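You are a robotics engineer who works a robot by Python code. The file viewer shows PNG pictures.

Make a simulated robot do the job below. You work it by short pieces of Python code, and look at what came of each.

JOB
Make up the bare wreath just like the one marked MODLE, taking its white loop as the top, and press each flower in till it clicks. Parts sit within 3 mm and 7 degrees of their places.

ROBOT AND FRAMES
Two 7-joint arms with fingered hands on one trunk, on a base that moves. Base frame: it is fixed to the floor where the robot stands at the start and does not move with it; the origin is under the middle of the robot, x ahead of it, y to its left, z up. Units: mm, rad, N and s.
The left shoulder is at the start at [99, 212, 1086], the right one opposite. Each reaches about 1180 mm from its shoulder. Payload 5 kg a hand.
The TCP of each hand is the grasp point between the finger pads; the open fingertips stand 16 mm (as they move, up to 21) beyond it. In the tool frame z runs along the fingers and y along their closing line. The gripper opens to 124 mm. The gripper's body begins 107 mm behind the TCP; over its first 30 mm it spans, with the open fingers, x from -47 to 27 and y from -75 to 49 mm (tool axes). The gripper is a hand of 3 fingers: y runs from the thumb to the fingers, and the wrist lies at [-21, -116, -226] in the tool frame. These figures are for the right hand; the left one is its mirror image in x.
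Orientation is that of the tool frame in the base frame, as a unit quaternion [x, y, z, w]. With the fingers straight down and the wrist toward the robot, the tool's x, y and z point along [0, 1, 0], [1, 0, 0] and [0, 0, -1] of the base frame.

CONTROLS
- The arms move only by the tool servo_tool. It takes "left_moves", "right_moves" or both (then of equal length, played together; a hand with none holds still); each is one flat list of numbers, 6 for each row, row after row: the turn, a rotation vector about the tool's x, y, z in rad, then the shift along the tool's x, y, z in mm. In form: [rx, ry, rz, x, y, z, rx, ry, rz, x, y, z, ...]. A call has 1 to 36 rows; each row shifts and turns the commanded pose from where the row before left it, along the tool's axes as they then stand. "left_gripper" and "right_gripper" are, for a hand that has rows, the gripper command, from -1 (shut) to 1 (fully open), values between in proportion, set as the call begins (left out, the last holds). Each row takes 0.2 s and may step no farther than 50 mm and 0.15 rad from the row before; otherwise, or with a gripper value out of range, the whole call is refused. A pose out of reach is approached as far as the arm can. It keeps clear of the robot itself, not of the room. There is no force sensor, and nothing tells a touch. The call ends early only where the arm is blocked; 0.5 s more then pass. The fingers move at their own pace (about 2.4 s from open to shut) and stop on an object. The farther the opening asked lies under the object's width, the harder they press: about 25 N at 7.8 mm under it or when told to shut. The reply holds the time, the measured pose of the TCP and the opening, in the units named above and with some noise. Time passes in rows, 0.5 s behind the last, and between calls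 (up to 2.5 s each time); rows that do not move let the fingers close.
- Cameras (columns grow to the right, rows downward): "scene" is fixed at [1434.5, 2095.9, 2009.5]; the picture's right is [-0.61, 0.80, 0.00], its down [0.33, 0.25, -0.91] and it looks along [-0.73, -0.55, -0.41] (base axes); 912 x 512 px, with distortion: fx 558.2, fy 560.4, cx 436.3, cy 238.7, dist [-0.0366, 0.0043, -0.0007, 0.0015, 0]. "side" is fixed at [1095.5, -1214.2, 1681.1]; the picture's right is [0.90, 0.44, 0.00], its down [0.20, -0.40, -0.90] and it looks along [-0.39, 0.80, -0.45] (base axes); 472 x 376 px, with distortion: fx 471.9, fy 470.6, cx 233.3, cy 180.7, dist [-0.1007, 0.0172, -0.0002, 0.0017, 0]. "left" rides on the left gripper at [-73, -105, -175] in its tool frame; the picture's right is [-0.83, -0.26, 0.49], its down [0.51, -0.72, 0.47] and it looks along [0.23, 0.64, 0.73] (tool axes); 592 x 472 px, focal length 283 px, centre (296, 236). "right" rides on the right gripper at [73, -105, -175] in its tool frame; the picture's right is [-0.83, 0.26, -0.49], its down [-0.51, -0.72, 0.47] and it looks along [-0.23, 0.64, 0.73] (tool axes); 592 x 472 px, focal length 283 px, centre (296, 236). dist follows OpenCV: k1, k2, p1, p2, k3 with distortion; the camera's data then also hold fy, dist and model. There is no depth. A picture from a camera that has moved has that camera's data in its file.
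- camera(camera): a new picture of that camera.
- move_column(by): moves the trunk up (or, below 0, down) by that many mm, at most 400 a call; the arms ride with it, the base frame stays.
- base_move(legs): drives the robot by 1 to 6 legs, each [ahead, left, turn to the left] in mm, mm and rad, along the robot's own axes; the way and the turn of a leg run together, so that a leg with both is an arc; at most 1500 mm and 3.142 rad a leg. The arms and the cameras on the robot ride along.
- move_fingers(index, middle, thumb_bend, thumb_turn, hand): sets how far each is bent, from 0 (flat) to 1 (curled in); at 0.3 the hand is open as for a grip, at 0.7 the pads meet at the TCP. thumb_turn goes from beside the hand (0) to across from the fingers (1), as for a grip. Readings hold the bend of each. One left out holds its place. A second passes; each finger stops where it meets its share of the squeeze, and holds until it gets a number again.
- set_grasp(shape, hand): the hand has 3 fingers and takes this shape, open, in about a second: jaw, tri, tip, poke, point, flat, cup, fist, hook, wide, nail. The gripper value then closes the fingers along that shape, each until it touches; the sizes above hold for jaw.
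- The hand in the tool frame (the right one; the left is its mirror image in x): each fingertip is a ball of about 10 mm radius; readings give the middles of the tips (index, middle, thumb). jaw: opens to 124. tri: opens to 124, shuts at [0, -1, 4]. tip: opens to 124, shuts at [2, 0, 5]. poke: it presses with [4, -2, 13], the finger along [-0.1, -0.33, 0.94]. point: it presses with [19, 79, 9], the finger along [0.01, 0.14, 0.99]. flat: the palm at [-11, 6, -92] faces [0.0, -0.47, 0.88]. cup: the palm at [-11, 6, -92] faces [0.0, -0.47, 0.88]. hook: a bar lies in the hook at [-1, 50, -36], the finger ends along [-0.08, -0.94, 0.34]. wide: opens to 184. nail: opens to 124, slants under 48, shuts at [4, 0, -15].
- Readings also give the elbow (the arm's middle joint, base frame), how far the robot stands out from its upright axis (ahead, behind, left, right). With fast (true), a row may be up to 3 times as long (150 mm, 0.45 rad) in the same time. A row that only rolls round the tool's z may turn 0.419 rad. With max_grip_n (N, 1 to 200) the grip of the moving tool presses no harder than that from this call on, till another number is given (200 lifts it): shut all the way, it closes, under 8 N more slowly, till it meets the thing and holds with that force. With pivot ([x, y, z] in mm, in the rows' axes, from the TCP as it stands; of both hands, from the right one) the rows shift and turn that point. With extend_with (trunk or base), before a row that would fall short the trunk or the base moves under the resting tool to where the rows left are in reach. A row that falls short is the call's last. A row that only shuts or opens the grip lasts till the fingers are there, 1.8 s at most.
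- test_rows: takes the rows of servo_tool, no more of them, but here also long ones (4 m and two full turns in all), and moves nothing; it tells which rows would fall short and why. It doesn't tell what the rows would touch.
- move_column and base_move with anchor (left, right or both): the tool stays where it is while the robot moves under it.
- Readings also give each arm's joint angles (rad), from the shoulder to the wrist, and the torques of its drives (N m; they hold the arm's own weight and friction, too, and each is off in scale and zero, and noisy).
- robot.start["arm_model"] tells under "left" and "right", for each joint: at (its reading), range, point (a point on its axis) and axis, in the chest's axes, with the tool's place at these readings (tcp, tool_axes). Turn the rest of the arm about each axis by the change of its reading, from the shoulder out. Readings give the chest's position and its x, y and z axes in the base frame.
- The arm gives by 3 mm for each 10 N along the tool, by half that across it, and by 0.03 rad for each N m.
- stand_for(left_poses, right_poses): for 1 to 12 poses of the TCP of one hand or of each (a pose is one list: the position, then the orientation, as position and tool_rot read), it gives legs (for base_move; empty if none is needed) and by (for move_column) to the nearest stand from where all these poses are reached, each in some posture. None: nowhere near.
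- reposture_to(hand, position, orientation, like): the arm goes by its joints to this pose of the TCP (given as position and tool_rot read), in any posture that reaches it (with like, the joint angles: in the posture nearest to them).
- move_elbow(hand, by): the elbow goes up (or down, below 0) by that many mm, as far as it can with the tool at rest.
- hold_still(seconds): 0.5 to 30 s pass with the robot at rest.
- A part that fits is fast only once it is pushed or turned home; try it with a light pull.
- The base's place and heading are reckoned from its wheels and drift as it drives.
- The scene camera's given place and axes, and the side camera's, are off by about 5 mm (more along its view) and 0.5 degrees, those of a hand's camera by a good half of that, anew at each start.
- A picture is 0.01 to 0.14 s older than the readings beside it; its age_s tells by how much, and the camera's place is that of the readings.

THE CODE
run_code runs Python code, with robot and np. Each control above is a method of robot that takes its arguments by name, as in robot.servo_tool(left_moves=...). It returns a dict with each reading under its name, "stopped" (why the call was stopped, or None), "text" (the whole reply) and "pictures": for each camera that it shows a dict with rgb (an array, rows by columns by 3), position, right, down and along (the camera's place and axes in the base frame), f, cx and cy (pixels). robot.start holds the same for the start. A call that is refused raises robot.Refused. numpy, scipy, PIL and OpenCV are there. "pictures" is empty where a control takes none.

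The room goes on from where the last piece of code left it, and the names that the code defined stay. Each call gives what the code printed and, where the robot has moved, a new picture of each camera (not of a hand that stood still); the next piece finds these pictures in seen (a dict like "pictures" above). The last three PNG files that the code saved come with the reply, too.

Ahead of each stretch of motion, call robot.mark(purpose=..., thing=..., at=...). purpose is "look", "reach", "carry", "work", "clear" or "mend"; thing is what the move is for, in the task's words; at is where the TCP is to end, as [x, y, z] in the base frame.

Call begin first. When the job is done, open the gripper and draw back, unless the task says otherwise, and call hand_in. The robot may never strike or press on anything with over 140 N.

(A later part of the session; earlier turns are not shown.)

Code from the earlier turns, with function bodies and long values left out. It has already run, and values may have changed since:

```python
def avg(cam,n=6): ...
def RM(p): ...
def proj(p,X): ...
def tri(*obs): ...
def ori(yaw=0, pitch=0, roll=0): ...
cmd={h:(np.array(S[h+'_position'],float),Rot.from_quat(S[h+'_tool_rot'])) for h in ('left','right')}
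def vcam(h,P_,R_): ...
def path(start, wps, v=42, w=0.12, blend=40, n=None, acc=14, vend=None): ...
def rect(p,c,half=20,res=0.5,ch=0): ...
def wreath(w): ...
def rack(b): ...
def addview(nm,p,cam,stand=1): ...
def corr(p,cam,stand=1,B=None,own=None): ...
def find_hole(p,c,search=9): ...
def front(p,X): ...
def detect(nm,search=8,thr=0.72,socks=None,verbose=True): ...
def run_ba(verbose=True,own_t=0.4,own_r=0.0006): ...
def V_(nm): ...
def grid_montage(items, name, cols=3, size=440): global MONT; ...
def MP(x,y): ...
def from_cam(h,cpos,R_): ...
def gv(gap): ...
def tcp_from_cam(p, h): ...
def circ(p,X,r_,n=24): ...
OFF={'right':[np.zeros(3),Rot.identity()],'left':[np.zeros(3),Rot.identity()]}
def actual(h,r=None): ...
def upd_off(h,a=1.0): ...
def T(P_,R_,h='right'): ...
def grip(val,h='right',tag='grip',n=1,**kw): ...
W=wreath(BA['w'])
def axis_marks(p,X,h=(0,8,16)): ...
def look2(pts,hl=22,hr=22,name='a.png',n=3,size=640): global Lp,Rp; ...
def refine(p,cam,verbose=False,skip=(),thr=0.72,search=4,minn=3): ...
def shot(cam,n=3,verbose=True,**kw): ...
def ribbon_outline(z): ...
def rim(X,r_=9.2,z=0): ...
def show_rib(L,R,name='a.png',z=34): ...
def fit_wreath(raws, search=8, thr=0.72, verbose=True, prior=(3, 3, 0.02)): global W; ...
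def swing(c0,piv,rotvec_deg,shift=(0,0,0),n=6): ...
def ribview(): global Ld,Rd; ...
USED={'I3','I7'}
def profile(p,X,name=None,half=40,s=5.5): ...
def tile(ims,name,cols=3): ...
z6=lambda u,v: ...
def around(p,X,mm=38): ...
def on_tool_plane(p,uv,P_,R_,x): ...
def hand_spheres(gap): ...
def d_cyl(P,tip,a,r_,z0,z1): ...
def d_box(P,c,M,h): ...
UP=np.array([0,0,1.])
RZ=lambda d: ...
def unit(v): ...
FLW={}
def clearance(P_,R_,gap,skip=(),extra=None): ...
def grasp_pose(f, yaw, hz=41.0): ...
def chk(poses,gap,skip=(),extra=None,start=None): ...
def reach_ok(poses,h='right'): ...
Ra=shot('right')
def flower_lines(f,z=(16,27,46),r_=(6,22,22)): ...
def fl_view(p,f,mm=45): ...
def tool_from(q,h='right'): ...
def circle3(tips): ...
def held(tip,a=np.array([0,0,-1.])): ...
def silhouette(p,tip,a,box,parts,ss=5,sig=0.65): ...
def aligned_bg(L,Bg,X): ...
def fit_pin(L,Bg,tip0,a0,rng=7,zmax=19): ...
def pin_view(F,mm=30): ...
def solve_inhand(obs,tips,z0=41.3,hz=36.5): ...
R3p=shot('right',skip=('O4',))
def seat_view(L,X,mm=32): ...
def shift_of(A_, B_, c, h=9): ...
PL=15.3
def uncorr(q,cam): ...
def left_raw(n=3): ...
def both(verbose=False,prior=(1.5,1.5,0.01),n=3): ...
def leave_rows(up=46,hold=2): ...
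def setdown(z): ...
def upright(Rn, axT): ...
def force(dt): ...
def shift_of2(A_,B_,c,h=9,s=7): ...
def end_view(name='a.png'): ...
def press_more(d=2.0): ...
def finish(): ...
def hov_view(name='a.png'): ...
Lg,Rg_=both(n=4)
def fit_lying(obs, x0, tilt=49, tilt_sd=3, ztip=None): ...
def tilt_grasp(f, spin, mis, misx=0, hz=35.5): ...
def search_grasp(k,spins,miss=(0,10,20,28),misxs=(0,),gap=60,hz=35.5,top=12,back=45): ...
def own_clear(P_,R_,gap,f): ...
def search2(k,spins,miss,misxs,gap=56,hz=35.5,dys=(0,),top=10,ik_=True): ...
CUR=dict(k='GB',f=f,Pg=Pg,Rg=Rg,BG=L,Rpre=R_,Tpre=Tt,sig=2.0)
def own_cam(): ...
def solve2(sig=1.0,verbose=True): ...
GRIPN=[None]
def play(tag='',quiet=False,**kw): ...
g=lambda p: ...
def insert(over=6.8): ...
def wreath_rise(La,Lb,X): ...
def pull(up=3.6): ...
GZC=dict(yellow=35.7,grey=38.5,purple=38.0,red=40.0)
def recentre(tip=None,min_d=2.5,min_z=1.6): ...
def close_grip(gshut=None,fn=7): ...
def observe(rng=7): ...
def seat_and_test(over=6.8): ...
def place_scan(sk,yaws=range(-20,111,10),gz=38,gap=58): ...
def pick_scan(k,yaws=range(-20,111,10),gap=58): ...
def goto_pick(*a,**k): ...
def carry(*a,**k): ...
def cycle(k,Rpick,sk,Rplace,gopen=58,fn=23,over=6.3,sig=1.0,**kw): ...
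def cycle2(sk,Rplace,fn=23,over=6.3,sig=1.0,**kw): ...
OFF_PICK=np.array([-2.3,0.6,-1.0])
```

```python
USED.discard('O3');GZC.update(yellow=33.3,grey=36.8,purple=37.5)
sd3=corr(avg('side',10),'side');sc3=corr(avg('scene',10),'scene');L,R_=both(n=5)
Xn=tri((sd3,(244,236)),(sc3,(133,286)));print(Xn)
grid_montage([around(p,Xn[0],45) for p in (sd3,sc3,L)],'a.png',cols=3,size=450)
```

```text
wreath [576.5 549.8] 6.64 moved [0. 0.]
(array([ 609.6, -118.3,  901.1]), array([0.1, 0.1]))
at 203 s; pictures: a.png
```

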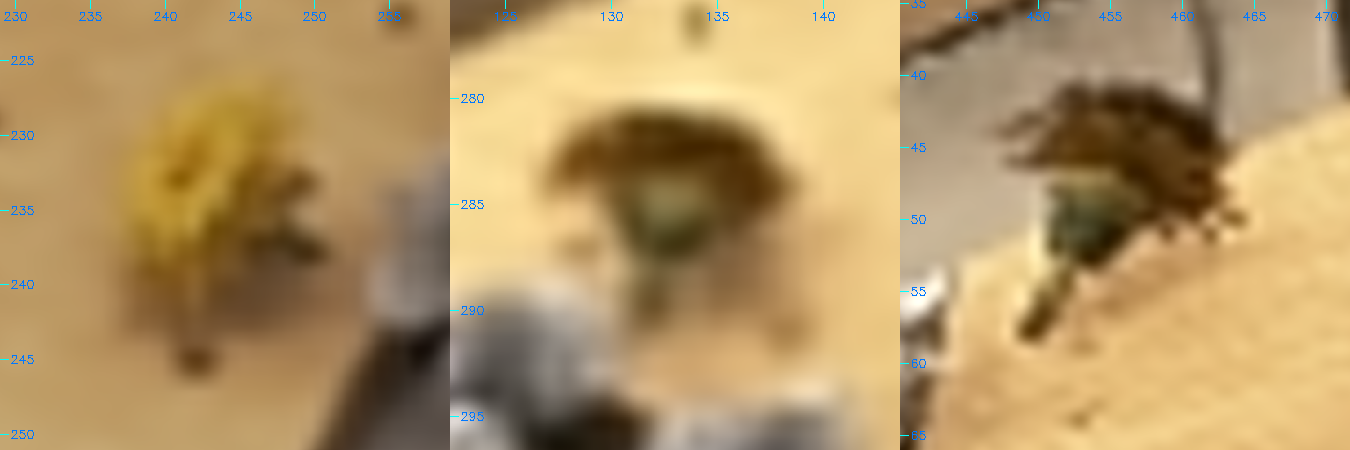

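```python
t,a=fit_lying([(*MP(322,252),0,.4),(*MP(648,322),0,.5),(*MP(1027,335),0,.4),(*MP(180,175),38.5,.4),(*MP(660,215),20,.6),(*MP(1088,218),20,.7)],(625,-100,-130),tilt=49,tilt_sd=6,ztip=888.4+1.8)
FLW['YN']=dict(col='yellow',tip=t,ax=a)
grid_montage([fl_view(p,FLW['YN'],42) for p in (sd3,sc3,L)],'a.png',cols=3,size=330)
o=search2('YN',[-30,-20,-10,0,10,20,30,150,160,170,180,190,200,210],(0,),(0,),gap=58,hz=29,top=14)
```

```text
tip [ 625.6 -104.8  890.2] az -139.1 tilt 50.4 sd [0.7 1.5] [4.4 2. ] head [ 604.6 -123.   913.2] res [ 0.3  0.7 -0.7  0.5  1.2 -0.2  0.7 -0.1 -0.   1.2  0.9  1.   0.2]
(7.8, 7.8, 'rack', 'own 6.7', 190, 0, 0, 0) yaw -43 tilt 50 ik 0.0 mg 0.33 elbow z 1086
(4.3, 4.3, 'rack', 'own 6.7', 200, 0, 0, 0) yaw -36 tilt 50 ik 0.0 mg 0.35 elbow z 1089
(2.5, 2.5, 'rack', 'own 6.7', 180, 0, 0, 0) yaw -49 tilt 50 ik 0.0 mg 0.33 elbow z 1084
(1.3, 1.3, 'rack', 'own 6.7', -10, 0, 0, 0) yaw 125 tilt 50 ik 0.0 mg 0.76 elbow z 1075
(-0.2, -0.2, 'rack', 'own 6.7', 0, 0, 0, 0) yaw 131 tilt 50 ik 0.0 mg 0.69 elbow z 1077
(-0.8, -0.8, 'rack', 'own 6.7', 210, 0, 0, 0) yaw -29 tilt 50 ik 0.0 mg 0.37 elbow z 1089
(-2.5, -2.5, 'rack', 'own 6.7', 170, 0, 0, 0) yaw -55 tilt 50 ik 0.0 mg 0.33 elbow z 1081
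(-3.7, -3.7, 'rack', 'own 6.7', -20, 0, 0, 0) yaw 118 tilt 50 ik 0.0 mg 0.83 elbow z 1073
(-5.1, -5.1, 'rack', 'own 6.7', 10, 0, 0, 0) yaw 137 tilt 50 ik 0.0 mg 0.64 elbow z 1081
(-7.1, -7.1, 'rack', 'own 6.7', 160, 0, 0, 0) yaw -62 tilt 50 ik 0.0 mg 0.35 elbow z 1076
(-8.2, -8.2, 'rack', 'own 6.7', -30, 0, 0, 0) yaw 111 tilt 50 ik 0.0 mg 0.88 elbow z 1081
(-9.7, -9.7, 'rack', 'own 6.7', 20, 0, 0, 0) yaw 144 tilt 50 ik 0.0 mg 0.55 elbow z 1121
(-11.2, -11.2, 'rack', 'own 6.7', 150, 0, 0, 0) yaw -69 tilt 50 ik 0.0 mg 0.37 elbow z 1070
(-13.6, -13.6, 'rack', 'own 6.7', 30, 0, 0, 0) yaw 151 tilt 50 ik 0.0 mg 0.61 elbow z 1110
at 203 s; pictures: a.png
```

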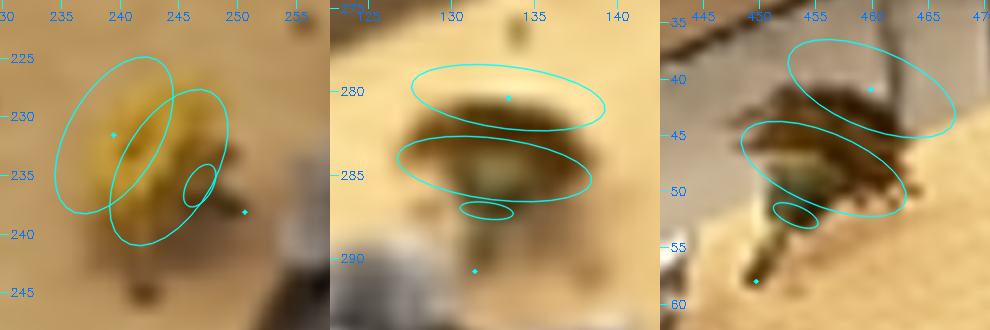

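```python
def to_hover(k,Ph,Rg,gap,via=(),first=True,hold=0,zt=1000,purpose='reach',at=None,minc=4):
    OFF['right'][0]=OFF_PICK*0.6
    pre,top=leave_rows(max(zt-cmd['right'][0][2],40),hold) if first else ([],None);st=pre[-1] if pre else cmd['right']
    pr=pre+path(st,([top] if top else [])+list(via)+[T(Ph,Rg)],blend=30,acc=24 if pre else 14,vend=12)
    c=chk(pr[len(pre):],gap,start=st);c0=chk(pre,gap,skip=(CUR.get('sk'),'sockets')) if pre else None;ok=reach_ok(pr)
    cm=vcam('right',Ph,Rg);f=FLW[k];print(k,'rows',len(pr),'leave',c0,'clear',c,ok,'flower px',proj(cm,[f['tip'],f['tip']+f['ax']*36]).round().tolist())
    if not(ok and c[0]>minc and len(pr)<=36): return None
    robot.mark(purpose=purpose,thing=f['col']+' flower',at=(Ph if at is None else at).tolist())
    r=play('hover '+k,right=pr,right_gripper=gv(gap));print(r['right_elbow'],r['right_joint angles'])
    return both(n=4)
f=FLW['YN'];Pg,Rg=tilt_grasp(f,190,4,0,hz=29)
Ph=Pg+Rg.apply([-24,-8,-68])
res_=to_hover('YN',Ph,Rg,58,via=[(np.array([600,200,1010.]),ori(-20)),(Ph+[15,90,55],Rg)],purpose='mend',at=Pg)
if res_: Lh,Rh=res_;grid_montage([fl_view(Rh,f,42),fl_view(Lh,f,42)],'a.png',cols=2,size=560)
```

```text
YN rows 20 leave (21.3, 'O4', 0) clear (27.4, 'H01', 17) True flower px [[234.0, 310.0], [249.0, 300.0]]
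right at [ 556.  -158.9  942.9] err [-0.1 -0.5 -2. ] rot err(base,deg) [0.03, -0.45, -0.16] gap 54.7 t 207.5 stopped None
[-59.1, -397.9, 1089.8] [2.077, 1.709, -1.499, 2.253, 0.695, -0.705, 1.958]
 wreath [575.8 549.2] 6.52 moved [-0.7 -0.6]
at 208 s; pictures: scene, right, side, a.png
```

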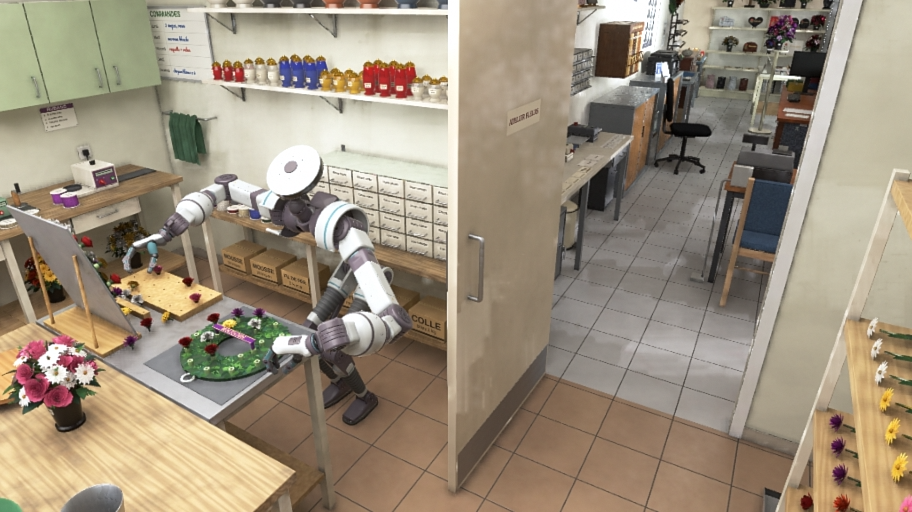

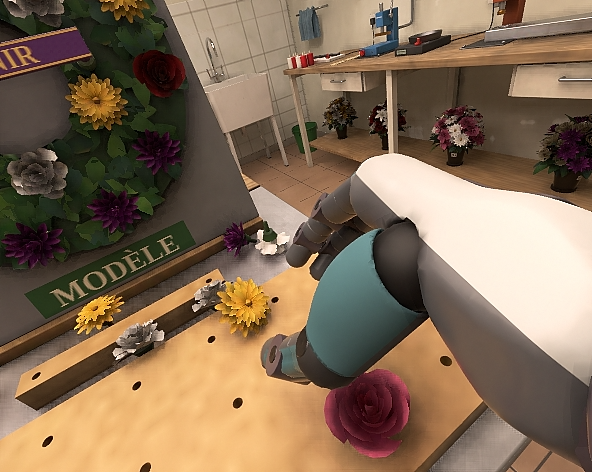

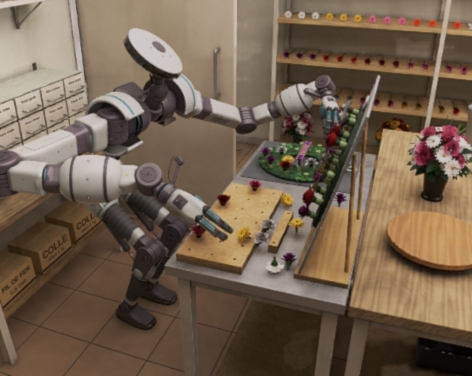

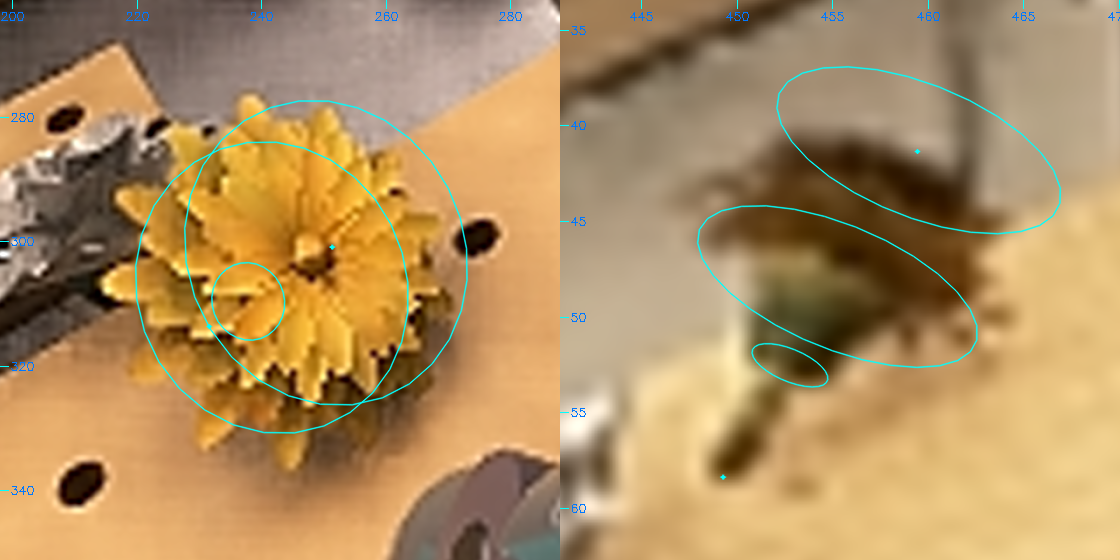

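```python
o1=MP(314,256)
t,a=fit_lying([(sd3,(250.4,237.8),0,.4),(sc3,(131.5,290.4),0,.5),(Lh,(449.2,58.0),0,.3),(sd3,(241.1,232.7),37.3,.3),(sc3,(132.3,285.5),20,.6),(Lh,(453.5,49.9),20,.7),(*o1,37.3,.5)],(625,-105,-139),tilt=49,tilt_sd=4,ztip=888.4+1.8)
f=FLW['YN'];f.update(tip=t,ax=a);Pg,Rg=tilt_grasp(f,190,4,0,hz=28.7)
def go_in(k,Pg,Rg,gap,via=(),sig=2.0,BG=None,minc=0):
    global CUR
    f=FLW[k];Tt=tool_from(Rh);OFF['right'][0]=0.5*(Tt[0]-cmd['right'][0])+0.5*OFF_PICK*0.6
    pr=path(cmd['right'],[T(*w) for w in via]+[T(Pg,Rg)],v=26,acc=12,vend=6,blend=10)
    c=chk(pr,gap,skip=(k,));oc=[round(own_clear(*p,gap,f),1) for p in pr];print(len(pr),c,oc)
    if c[0]<minc or min(oc)<1: return False
    r=play('at '+k,quiet=True,right=pr);L,R_=both();Tt=tool_from(R_)
    CUR=dict(k=k,f=f,Pg=Pg,Rg=Rg,BG=BG or L,Rpre=R_,Lpre=L,Tpre=Tt,sig=sig)
    print('off',Tt[0]-Pg,'finger heights',(Tt[0]+Tt[1].apply(r['right_fingertips'])-f['tip'])@f['ax'],r['right_fingertips'])
    return True
if go_in('YN',Pg,Rg,56,via=[(Pg+Rg.apply([0,0,-32]),Rg)]):
    grid_montage([fl_view(CUR['Rpre'],f,42),fl_view(CUR['Lpre'],f,42)],'a.png',cols=2,size=450)
```

```text
tip [ 625.1 -106.7  890.2] az -139.5 tilt 49.0 sd [0.6 1.3] [2.9 1. ] head [ 604.4 -124.3  913.8] res [-0.4  1.5 -0.4  0.4  1.2  0.5  0.8  0.4 -0.2  0.8  0.5  1.2 -0.2  0.2 -0. ]
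6 (9.6, 'rack', 5) [33.0, 20.0, 8.7, 4.4, 4.3, 4.2]
 wreath [575.9 549.2] 6.60 moved [ 0.1 -0. ]
off [-0.   0.4 -0.4] finger heights [27.  28.2 28. ] [[8.2, 38.7, 5.0], [-16.2, 39.3, 5.3], [0.5, -40.0, 4.2]]
at 209 s; pictures: scene, right, side, a.png
```

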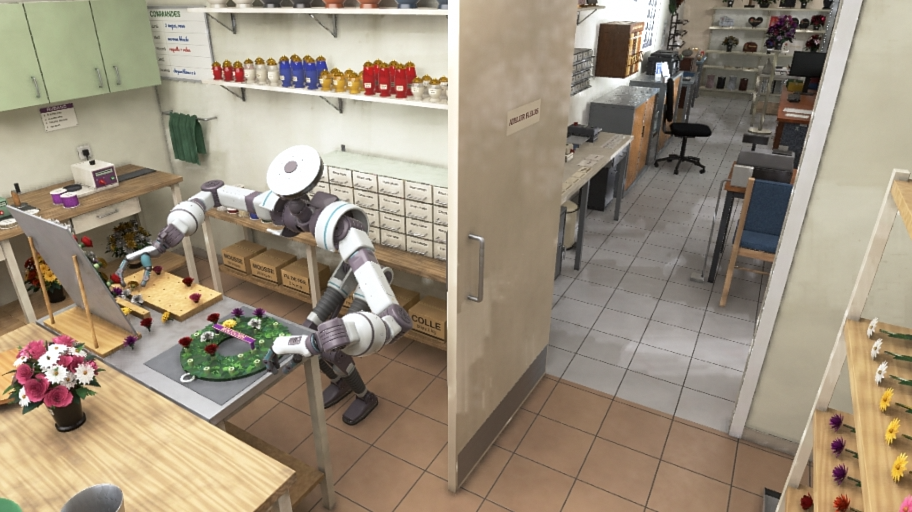

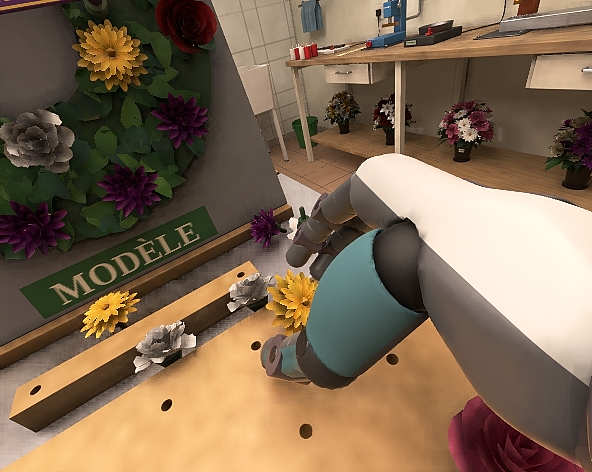

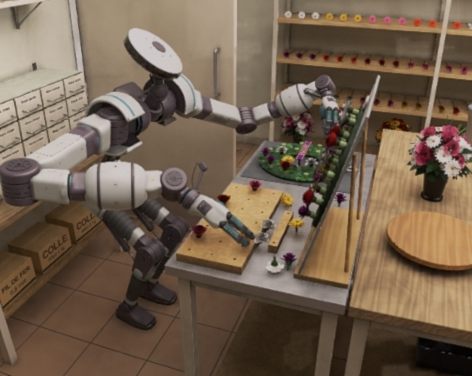

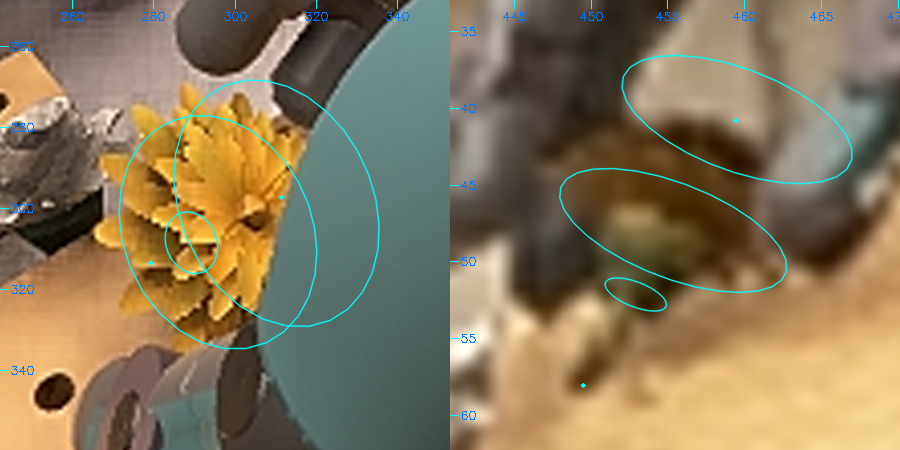

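```python
import inspect
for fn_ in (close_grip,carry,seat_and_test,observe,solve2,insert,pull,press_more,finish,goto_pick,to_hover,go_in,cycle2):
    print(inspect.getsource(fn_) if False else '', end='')
r=close_grip(fn=10)
print(r if not isinstance(r,dict) else list(r.keys()))
print({k:(v if np.size(v)<10 else '...') for k,v in CUR.items() if not isinstance(v,dict)})
```

```text
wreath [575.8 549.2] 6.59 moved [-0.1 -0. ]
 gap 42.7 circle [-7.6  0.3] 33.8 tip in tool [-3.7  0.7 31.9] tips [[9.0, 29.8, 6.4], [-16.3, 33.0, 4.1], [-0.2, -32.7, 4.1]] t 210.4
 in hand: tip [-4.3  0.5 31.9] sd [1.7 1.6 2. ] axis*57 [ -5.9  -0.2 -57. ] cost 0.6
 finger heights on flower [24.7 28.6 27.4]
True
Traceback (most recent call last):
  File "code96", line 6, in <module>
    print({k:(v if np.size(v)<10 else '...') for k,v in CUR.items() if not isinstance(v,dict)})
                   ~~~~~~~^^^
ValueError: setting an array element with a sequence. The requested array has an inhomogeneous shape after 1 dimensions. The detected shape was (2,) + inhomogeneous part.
at 210 s; pictures: scene, right, side
```

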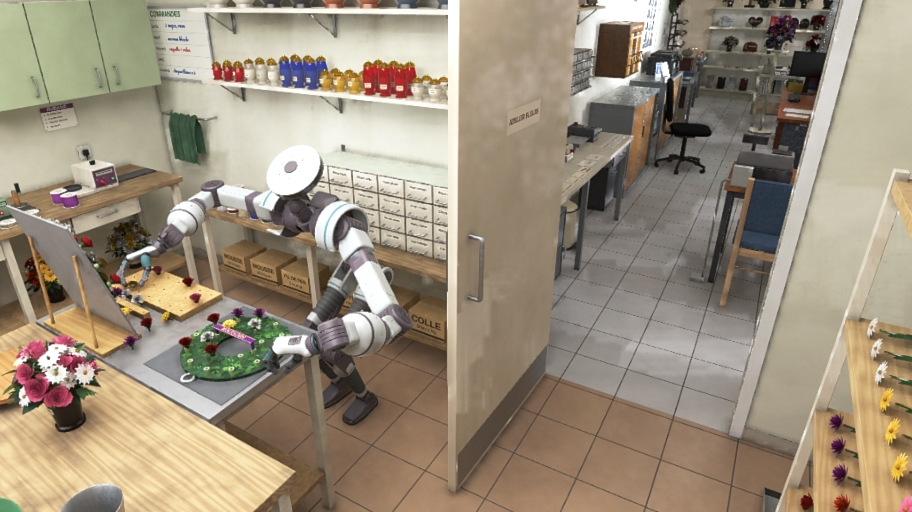

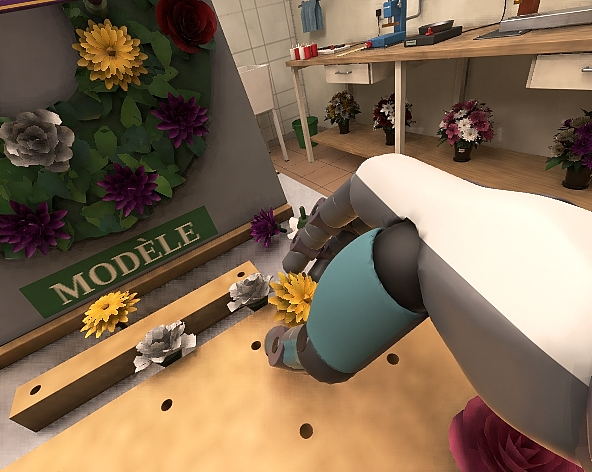

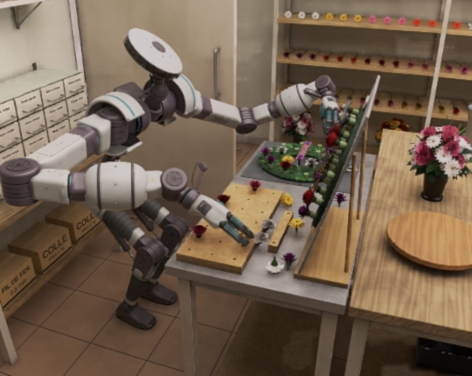

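```python
import inspect
print(place_scan('O3',yaws=range(-30,111,10),gz=33))
GRIPN[0]=18
ok=carry('O3',ori(-16),lift=(4,12,25))
print(ok)
if 'Th' in CUR: hov_view()
```

```text
[11, 17, 12, 5, 0, -2, 0, 0, -1, -7, -11, -11, -8, -11, -10]
O3 rows 21 clear (19.1, 'GD', 0) True
right at [634.6 408.9 930.7] err [-1.1  0.6 -1. ] rot err(base,deg) [-0.08, -0.34, -0.1] gap 41.6 t 215.1 stopped None
 gap 41.6 elbow [437.1, 6.7, 1164.9] q [2.365, 0.232, -1.614, 1.688, 1.096, -1.731, 1.656]
 wreath [576.4 549.8] 6.58 moved [0.6 0.6]
 pin fit [-0.1 -0.6 -4.6] q 0.29 visible 19 head shift px [-0.1  0.2]
 in hand: tip [-4.2  0.3 32.4] sd [1.3 1.  0.9] axis*57 [ -5.9  -0.9 -57. ] cost 1.5
 tip - socket [-1.8  1.6  5.9] axis*57 [-0.9  0.1 57.3]
True
at 215 s; pictures: scene, right, side, a.png
```

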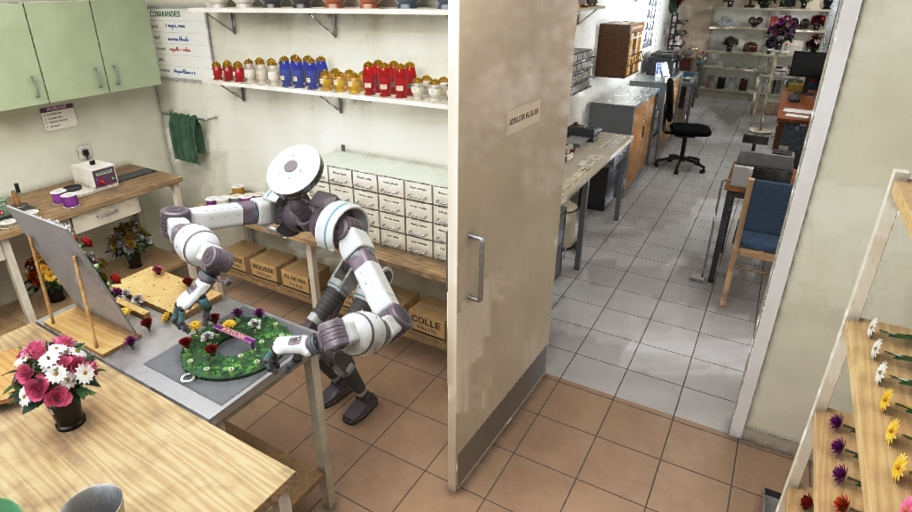

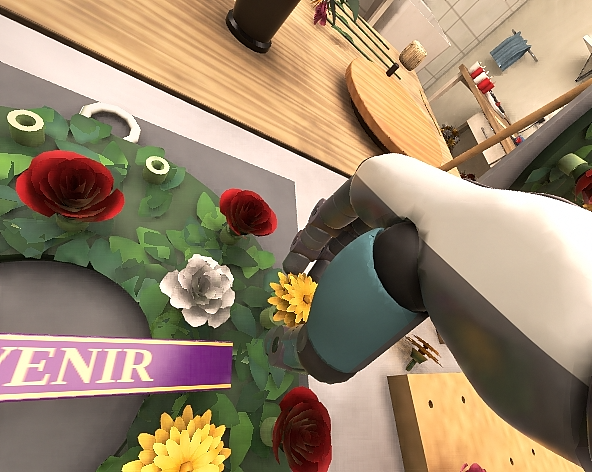

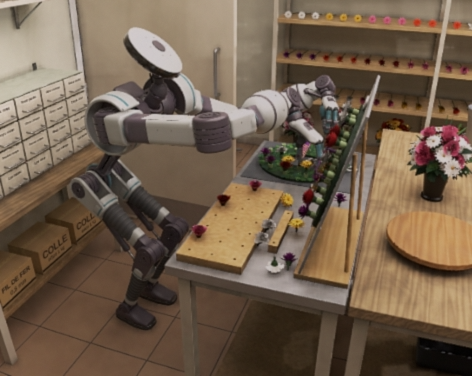

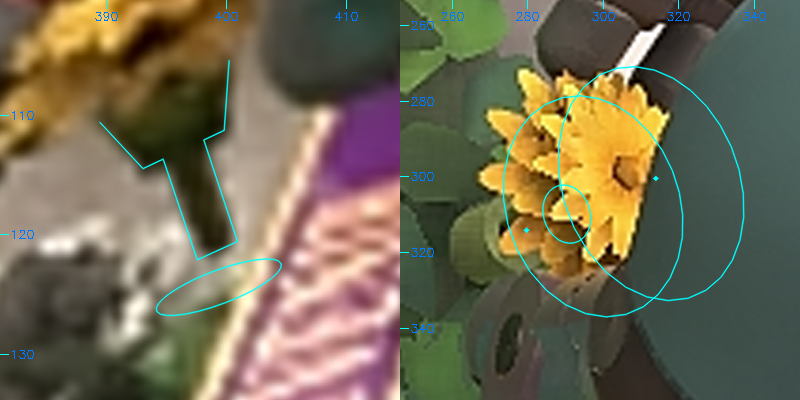

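```python
GRIPN[0]=22
ok=seat_and_test(6.0)
```

```text
wreath [576.5 549.9] 6.61 moved [0.1 0.1]
 pressed: tip - socket [ -0.2  -1.1 -16. ] give 5.4 force [-0.3 -2.4  8.9] gap 40.8 flower slip px [0.9 1. ]
 pull: flower rose 2.5 mm, wreath beside it rose 1.8 mm own view of wreath moved px [-1.1  0.6] force [ 2.6  0.  -6.3]
 wreath near it rose 1.9 (5 patches)
fast
at 218 s; pictures: scene, right, side, a.png
```

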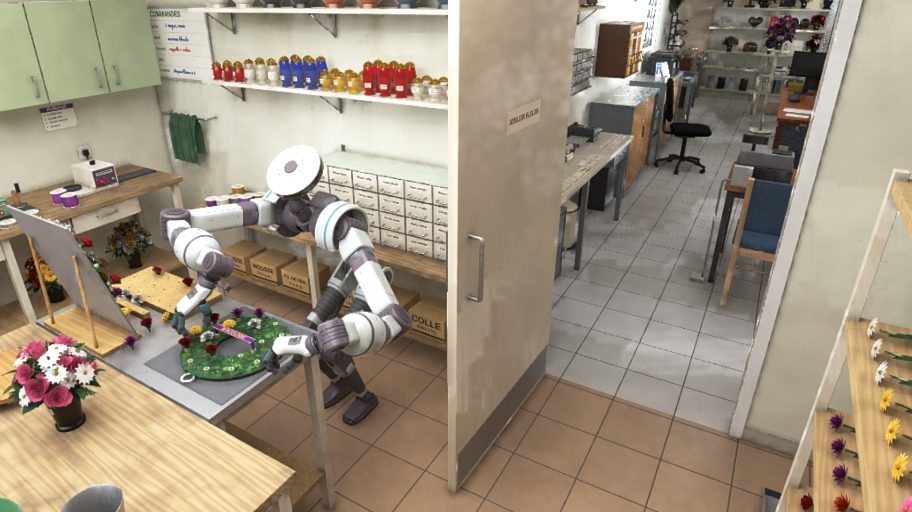

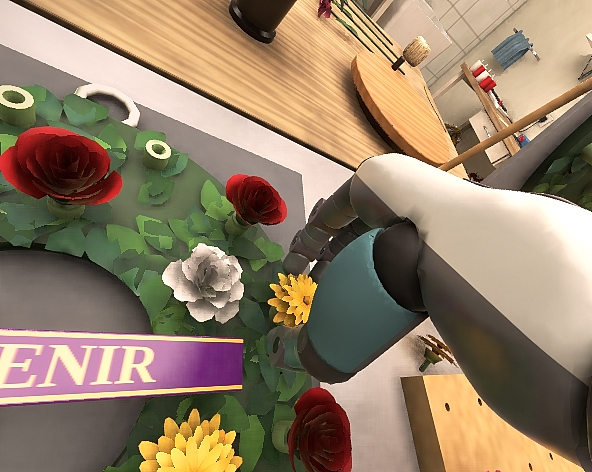

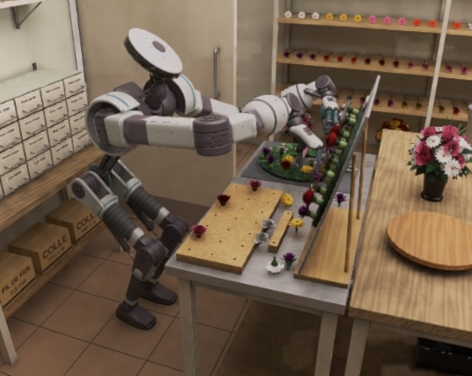

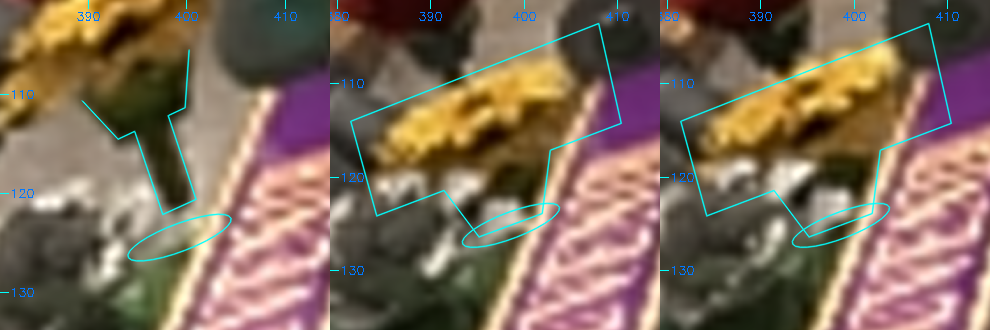

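```python
PIC={'Rh1':Rh,'Rpre1':CUR['Rpre']}
items=[]
for k in ('GC','GD','YA'):
    for p in (PIC['Rh1'],PIC['Rpre1']):
        items.append(fl_view(p,FLW[k],45))
grid_montage(items,'a.png',cols=2,size=450)
```

```text
at 218 s; pictures: a.png
```

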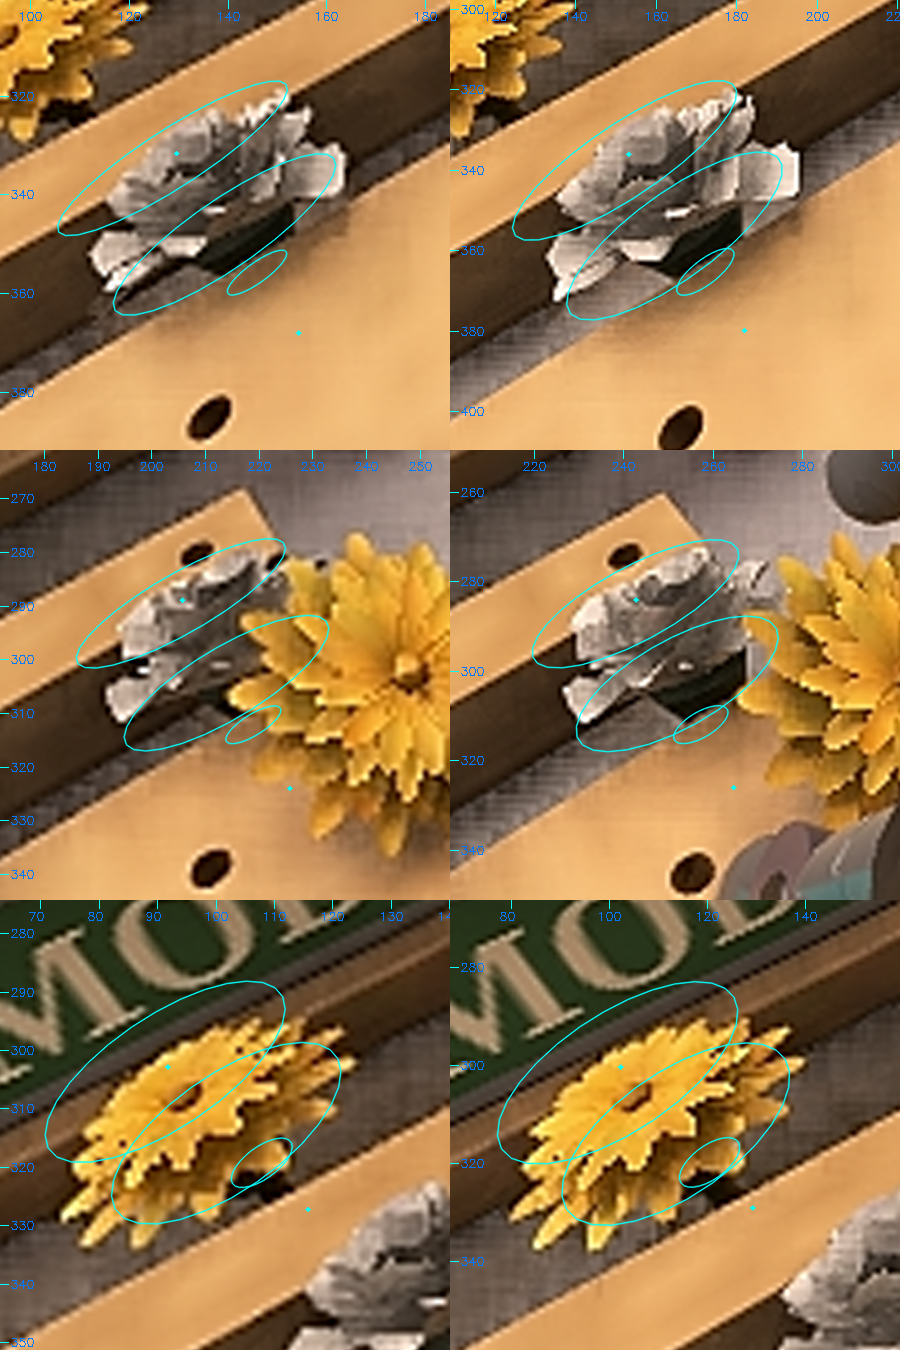

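```python
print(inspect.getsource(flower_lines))
ax=np.array([np.sin(np.radians(22))*np.cos(np.radians(6.3)),np.sin(np.radians(22))*np.sin(np.radians(6.3)),np.cos(np.radians(22))])
print(FLW['GC']['ax'].round(3).tolist(),ax.round(3).tolist())
for k in('GC','GD'):
    print(k);o=search2(k,[0,180,170,190],[-10,-5,0,5,10],[0],gap=56,hz=32,top=8)
print('I8',place_scan('I8',yaws=range(-30,131,10),gz=36))
print('I6',place_scan('I6',yaws=range(-30,131,10),gz=33))
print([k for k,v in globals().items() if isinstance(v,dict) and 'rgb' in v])
```

```text
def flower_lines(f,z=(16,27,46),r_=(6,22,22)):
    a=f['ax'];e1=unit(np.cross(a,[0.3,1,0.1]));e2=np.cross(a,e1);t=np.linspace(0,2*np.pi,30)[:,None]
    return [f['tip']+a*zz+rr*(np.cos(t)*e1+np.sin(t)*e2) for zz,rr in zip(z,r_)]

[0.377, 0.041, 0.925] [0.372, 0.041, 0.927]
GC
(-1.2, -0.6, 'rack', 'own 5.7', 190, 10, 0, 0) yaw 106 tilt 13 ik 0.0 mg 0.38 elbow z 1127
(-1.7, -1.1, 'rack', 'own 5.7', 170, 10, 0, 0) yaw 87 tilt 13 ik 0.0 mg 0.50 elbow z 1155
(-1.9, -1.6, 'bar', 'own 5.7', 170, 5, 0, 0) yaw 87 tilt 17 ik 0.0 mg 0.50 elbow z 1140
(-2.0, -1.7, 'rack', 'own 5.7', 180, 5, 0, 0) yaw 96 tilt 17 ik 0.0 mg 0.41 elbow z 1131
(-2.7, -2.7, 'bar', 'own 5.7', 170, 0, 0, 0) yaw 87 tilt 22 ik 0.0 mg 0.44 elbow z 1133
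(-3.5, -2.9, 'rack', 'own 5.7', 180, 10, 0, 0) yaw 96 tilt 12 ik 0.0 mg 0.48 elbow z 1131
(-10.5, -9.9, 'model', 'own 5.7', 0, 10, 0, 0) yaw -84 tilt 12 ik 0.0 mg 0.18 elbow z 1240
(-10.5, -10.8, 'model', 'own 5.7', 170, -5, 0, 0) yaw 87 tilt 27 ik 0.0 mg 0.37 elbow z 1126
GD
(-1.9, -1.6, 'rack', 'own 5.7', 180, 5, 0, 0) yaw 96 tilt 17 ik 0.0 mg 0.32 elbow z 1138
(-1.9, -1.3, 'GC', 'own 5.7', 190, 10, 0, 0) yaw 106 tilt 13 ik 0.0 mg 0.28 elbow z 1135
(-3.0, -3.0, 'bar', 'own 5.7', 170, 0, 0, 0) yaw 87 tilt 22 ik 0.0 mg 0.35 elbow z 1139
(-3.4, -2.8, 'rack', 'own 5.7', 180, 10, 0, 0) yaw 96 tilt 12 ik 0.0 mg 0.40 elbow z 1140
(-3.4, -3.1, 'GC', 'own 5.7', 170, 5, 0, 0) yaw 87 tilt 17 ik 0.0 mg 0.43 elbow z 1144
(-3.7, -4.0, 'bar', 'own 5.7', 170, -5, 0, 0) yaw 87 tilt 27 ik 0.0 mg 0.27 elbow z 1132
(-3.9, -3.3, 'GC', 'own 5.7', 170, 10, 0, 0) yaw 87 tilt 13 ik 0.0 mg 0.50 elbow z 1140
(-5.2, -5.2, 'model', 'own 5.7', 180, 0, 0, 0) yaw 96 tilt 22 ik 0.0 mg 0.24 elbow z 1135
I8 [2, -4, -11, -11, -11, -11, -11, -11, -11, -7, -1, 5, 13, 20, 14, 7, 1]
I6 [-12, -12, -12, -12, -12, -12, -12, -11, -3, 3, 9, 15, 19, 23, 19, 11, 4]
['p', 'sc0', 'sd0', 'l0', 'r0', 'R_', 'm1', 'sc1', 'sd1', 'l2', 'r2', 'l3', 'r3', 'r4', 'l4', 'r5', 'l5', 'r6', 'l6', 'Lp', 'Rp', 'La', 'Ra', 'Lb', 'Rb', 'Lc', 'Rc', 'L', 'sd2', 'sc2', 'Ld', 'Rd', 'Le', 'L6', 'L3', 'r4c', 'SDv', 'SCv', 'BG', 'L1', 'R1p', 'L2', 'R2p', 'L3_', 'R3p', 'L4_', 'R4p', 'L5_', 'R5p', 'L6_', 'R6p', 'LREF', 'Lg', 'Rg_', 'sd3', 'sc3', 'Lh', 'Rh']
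at 218 s; pictures: none, as the robot has not moved
```

```python
cands={k:v for k,v in globals().items() if isinstance(v,dict) and 'rgb' in v and 'position' in v}
cands.update(PIC)
for kk in('GC','GD'):
    X=FLW[kk]['tip']+FLW[kk]['ax']*30
    print(kk)
    for k,p in cands.items():
        d=X-np.array(p['position']);z=d@np.array(p['along'])
        if z>50:
            uv=proj(p,X);H_,W_=p['rgb'].shape[:2]
            if 0<uv[0]<W_ and 0<uv[1]<H_ and np.linalg.norm(d)<900: print('  ',k,np.round(p['position']),'d %.0f'%np.linalg.norm(d),uv.round(),'dir',unit(d).round(2).tolist())
```

```text
GC
   p [ 468.  -90. 1075.] d 267 [164. 352.] dir [0.66, 0.29, -0.69]
   r0 [ 581.  -26. 1301.] d 416 [131. 353.] dir [0.15, 0.03, -0.99]
   R_ [ 557.  504. 1112.] d 568 [530. 360.] dir [0.16, -0.91, -0.39]
   m1 [ 391.   69. 1227.] d 429 [156. 377.] dir [0.59, -0.19, -0.78]
   r2 [ 259.  365. 1226.] d 636 [315. 350.] dir [0.61, -0.59, -0.53]
   Ra [ 488.   -8. 1089.] d 253 [350. 413.] dir [0.62, -0.01, -0.78]
   Rb [ 488.   -8. 1089.] d 253 [350. 413.] dir [0.62, -0.01, -0.78]
   R2p [ 438.  452. 1114.] d 555 [560. 448.] dir [0.37, -0.84, -0.4]
   R3p [ 435.  450. 1093.] d 546 [578. 446.] dir [0.39, -0.85, -0.37]
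   R4p [ 435.  449. 1092.] d 545 [579. 447.] dir [0.39, -0.85, -0.37]
   R5p [ 435.  449. 1092.] d 545 [579. 447.] dir [0.39, -0.85, -0.37]
   R6p [ 435.  449. 1095.] d 546 [576. 448.] dir [0.39, -0.84, -0.37]
   Rg_ [ 374.  308. 1156.] d 496 [481. 432.] dir [0.55, -0.64, -0.53]
   Rh [ 412. -131. 1101.] d 336 [138. 345.] dir [0.7, 0.35, -0.63]
   Rh1 [ 412. -131. 1101.] d 336 [138. 345.] dir [0.7, 0.35, -0.63]
   Rpre1 [ 468.  -90. 1075.] d 267 [164. 352.] dir [0.66, 0.29, -0.69]
GD
   p [ 468.  -90. 1075.] d 262 [251. 299.] dir [0.71, -0.0, -0.7]
   r0 [ 581.  -26. 1301.] d 422 [195. 372.] dir [0.17, -0.15, -0.97]
   R_ [ 557.  504. 1112.] d 642 [554. 360.] dir [0.15, -0.93, -0.34]
   m1 [ 391.   69. 1227.] d 456 [216. 383.] dir [0.58, -0.35, -0.74]
   r2 [ 259.  365. 1226.] d 691 [341. 355.] dir [0.57, -0.66, -0.49]
   Rh [ 412. -131. 1101.] d 323 [213. 301.] dir [0.75, 0.12, -0.65]
   Rh1 [ 412. -131. 1101.] d 323 [213. 301.] dir [0.75, 0.12, -0.65]
   Rpre1 [ 468.  -90. 1075.] d 262 [251. 299.] dir [0.71, -0.0, -0.7]
at 218 s; pictures: none, as the robot has not moved
```

```python
def gview(p,f,mm=40,zs=(16,31,43),rs=(6,24,13)):
    return around(p,f['tip']+f['ax']*28,mm)+tuple(proj(p,l) for l in flower_lines(f,zs,rs))+(proj(p,[f['tip'],f['tip']+f['ax']*43]),)
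Rnow=avg('right',6);Rnow=corr(Rnow,'right')
ps=[Ra,PIC['Rpre1'],R_,Rg_,R3p,sd3]
items=[gview(p,FLW['GC']) for p in ps]
fI2=dict(tip=W['I2']-UP*PL,ax=UP)
items+=[gview(CUR['Rh'],fI2),gview(CUR['Rp'],fI2),gview(CUR['Lp'],dict(tip=W['I5']-UP*PL,ax=UP))]
grid_montage(items,'a.png',cols=3,size=400)
```

```text
at 218 s; pictures: a.png
```

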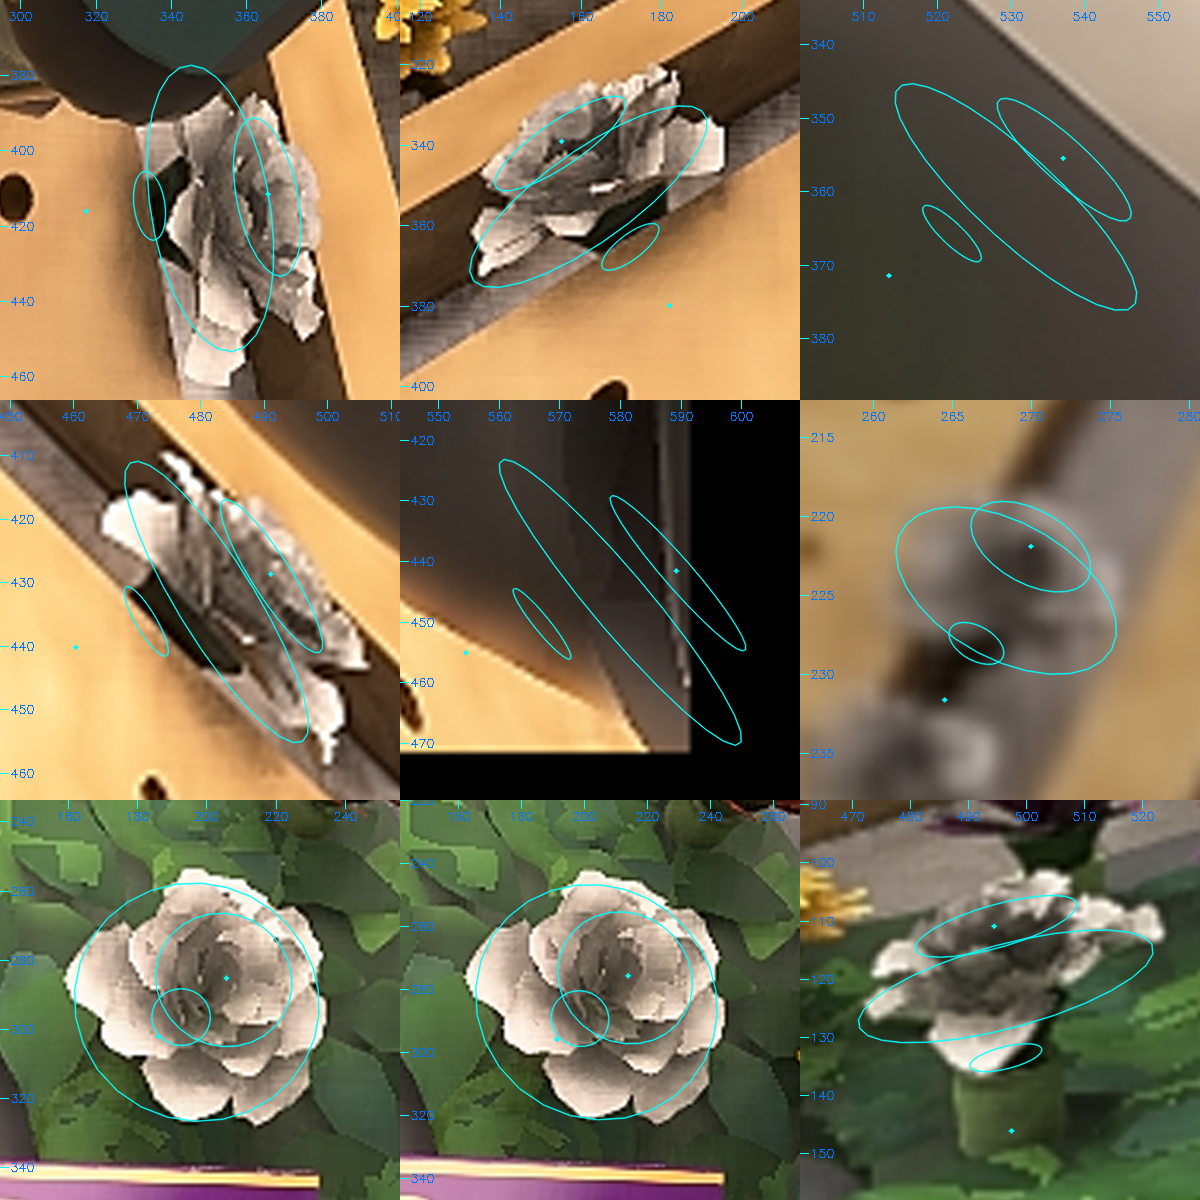

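```python
def clear_all(P_,R_,gap,skip=(),extra=None,n=4):
    out=[];sk=list(skip)
    for i in range(n):
        c=clearance(P_,R_,gap,skip=tuple(sk),extra=extra);out.append((round(c[0],1),c[1]));sk.append(c[1])
    return out
for sp in (172,175,178):
    for m in (3,5,8):
        for hz in (32.5,33.5):
            P_,Rq=tilt_grasp(FLW['GC'],sp,m,0,hz)
            tips=P_+Rq.apply([[8.5,32.5,4.6],[-16,32.5,4.6],[0,-32.5,3.8]])
            print(sp,m,hz,clear_all(P_,Rq,54,skip=('GC',),n=3),((tips-FLW['GC']['tip'])@FLW['GC']['ax']).round(1))
```

```text
172 3 32.5 [(-0.4, 'bar'), (-0.1, 'rack'), (6.8, 'GD')] [31.7 32.9 32.9]
172 3 33.5 [(-0.0, 'bar'), (0.8, 'rack'), (7.0, 'GD')] [32.7 33.9 33.9]
172 5 32.5 [(-0.5, 'rack'), (-0.0, 'bar'), (7.0, 'GD')] [31.2 33.3 32.7]
172 5 33.5 [(0.2, 'bar'), (0.4, 'rack'), (7.2, 'GD')] [32.2 34.3 33.7]
172 8 32.5 [(-1.1, 'rack'), (0.4, 'bar'), (7.3, 'GD')] [30.5 33.9 32.4]
172 8 33.5 [(-0.2, 'rack'), (0.1, 'bar'), (7.5, 'GD')] [31.5 34.9 33.4]
175 3 32.5 [(-0.7, 'rack'), (1.5, 'bar'), (5.6, 'GD')] [31.7 32.9 32.9]
175 3 33.5 [(0.3, 'rack'), (1.9, 'bar'), (5.9, 'GD')] [32.7 33.9 33.9]
175 5 32.5 [(-1.1, 'rack'), (1.9, 'bar'), (5.8, 'GD')] [31.2 33.3 32.7]
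175 5 33.5 [(-0.1, 'rack'), (2.0, 'bar'), (6.0, 'GD')] [32.2 34.3 33.7]
175 8 32.5 [(-1.8, 'rack'), (2.2, 'bar'), (6.0, 'GD')] [30.5 33.9 32.4]
175 8 33.5 [(-0.8, 'rack'), (1.9, 'bar'), (6.2, 'GD')] [31.5 34.9 33.4]
178 3 32.5 [(-0.8, 'rack'), (3.5, 'bar'), (4.3, 'model')] [31.7 32.9 32.9]
178 3 33.5 [(0.2, 'rack'), (3.8, 'bar'), (4.2, 'model')] [32.7 33.9 33.9]
178 5 32.5 [(-1.3, 'rack'), (3.9, 'bar'), (4.8, 'GD')] [31.2 33.3 32.7]
178 5 33.5 [(-0.3, 'rack'), (3.8, 'bar'), (5.0, 'GD')] [32.2 34.3 33.7]
178 8 32.5 [(-2.0, 'rack'), (4.0, 'bar'), (4.9, 'GD')] [30.5 33.9 32.4]
178 8 33.5 [(-1.0, 'rack'), (3.7, 'bar'), (5.2, 'GD')] [31.5 34.9 33.4]
at 218 s; pictures: none, as the robot has not moved
```

```python
ub=np.array([np.cos(np.radians(6.3)),np.sin(np.radians(6.3)),0])
Pg,Rg=tilt_grasp(FLW['GC'],177,5,0,33);Pg=Pg+ub*1.5
print(Pg,clear_all(Pg,Rg,54,skip=('GC',)))
Ph=Pg+UP*40+ub*5
print(clear_all(Ph,Rg,54))
# dry run of the travel
pre,top=leave_rows(max(985-cmd['right'][0][2],40),2);st=pre[-1]
via=[(np.array([625,150,1000.]),ori(70)),]
pr=pre+path(st,[top]+via+[T(Ph,Rg)],blend=30,acc=24,vend=12)
print(len(pr),chk(pr[len(pre):],54,start=st))
via=[(Ph+np.array([-22,45,35.]),Rg)]
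pr=pre+path(st,[top]+via+[T(Ph,Rg)],blend=30,acc=24,vend=12)
print(len(pr),chk(pr[len(pre):],54,start=st),reach_ok(pr))
for p in pr: print(p[0],clear_all(*p,54,n=2))
```

```text
[644.1 -12.2 899.5] [(-0.1, 'rack'), (1.8, 'bar'), (5.1, 'GD'), (12.8, 'model')]
[(18.3, 'model'), (20.2, 'GC'), (24.8, 'GD'), (31.9, 'bar')]
24 (19.0, 'model', 19)
25 (19.0, 'model', 20) True
[637.5 406.7 914.1] [(16.5, 'O2'), (18.6, 'O4')]
[637.5 406.7 914.1] [(16.5, 'O2'), (18.6, 'O4')]
[637.5 406.7 922.1] [(18.5, 'O2'), (20.1, 'O4')]
[637.5 406.7 938.1] [(22.5, 'O2'), (23.5, 'O4')]
[637.5 406.7 961.3] [(35.3, 'O2'), (36.9, 'ribbon')]
[637.2 396.5 983.2] [(52.9, 'O4'), (56.7, 'O2')]
[636.6 374.9 984.1] [(54.0, 'O4'), (67.4, 'O2')]
[636.  352.4 983.5] [(59.8, 'O4'), (80.0, 'O2')]
[635.4 330.  982.8] [(72.1, 'O4'), (92.0, 'sockets')]
[634.7 307.6 982.2] [(89.5, 'O4'), (101.0, 'sockets')]
[634.1 285.1 981.6] [(87.7, 'RA'), (92.2, 'rack')]
[633.5 262.7 980.9] [(75.5, 'RA'), (84.1, 'rack')]
[632.8 240.2 980.3] [(65.6, 'RA'), (72.8, 'YL')]
[632.2 217.8 979.7] [(58.5, 'RA'), (64.8, 'YL')]
[631.6 195.3 979. ] [(54.6, 'RA'), (57.2, 'YL')]
[631.  172.9 978.4] [(53.0, 'YL'), (53.7, 'RA')]
[630.3 150.5 977.8] [(50.0, 'YL'), (56.1, 'RA')]
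[629.7 128.  977.1] [(52.2, 'YL'), (59.3, 'model')]
[629.1 105.6 976.5] [(59.2, 'YL'), (60.5, 'model')]
[628.4  83.1 975.9] [(65.2, 'model'), (67.6, 'GC')]
[627.8  60.7 975.2] [(55.6, 'GC'), (61.5, 'model')]
[628.6  37.5 972.5] [(46.4, 'GC'), (46.6, 'model')]
[636.2  14.1 959.6] [(33.1, 'model'), (33.3, 'GC')]
[644.4  -3.  946.6] [(23.6, 'model'), (24.5, 'GC')]
[648.4 -11.5 940. ] [(19.0, 'model'), (20.4, 'GC')]
at 218 s; pictures: scene, side
```

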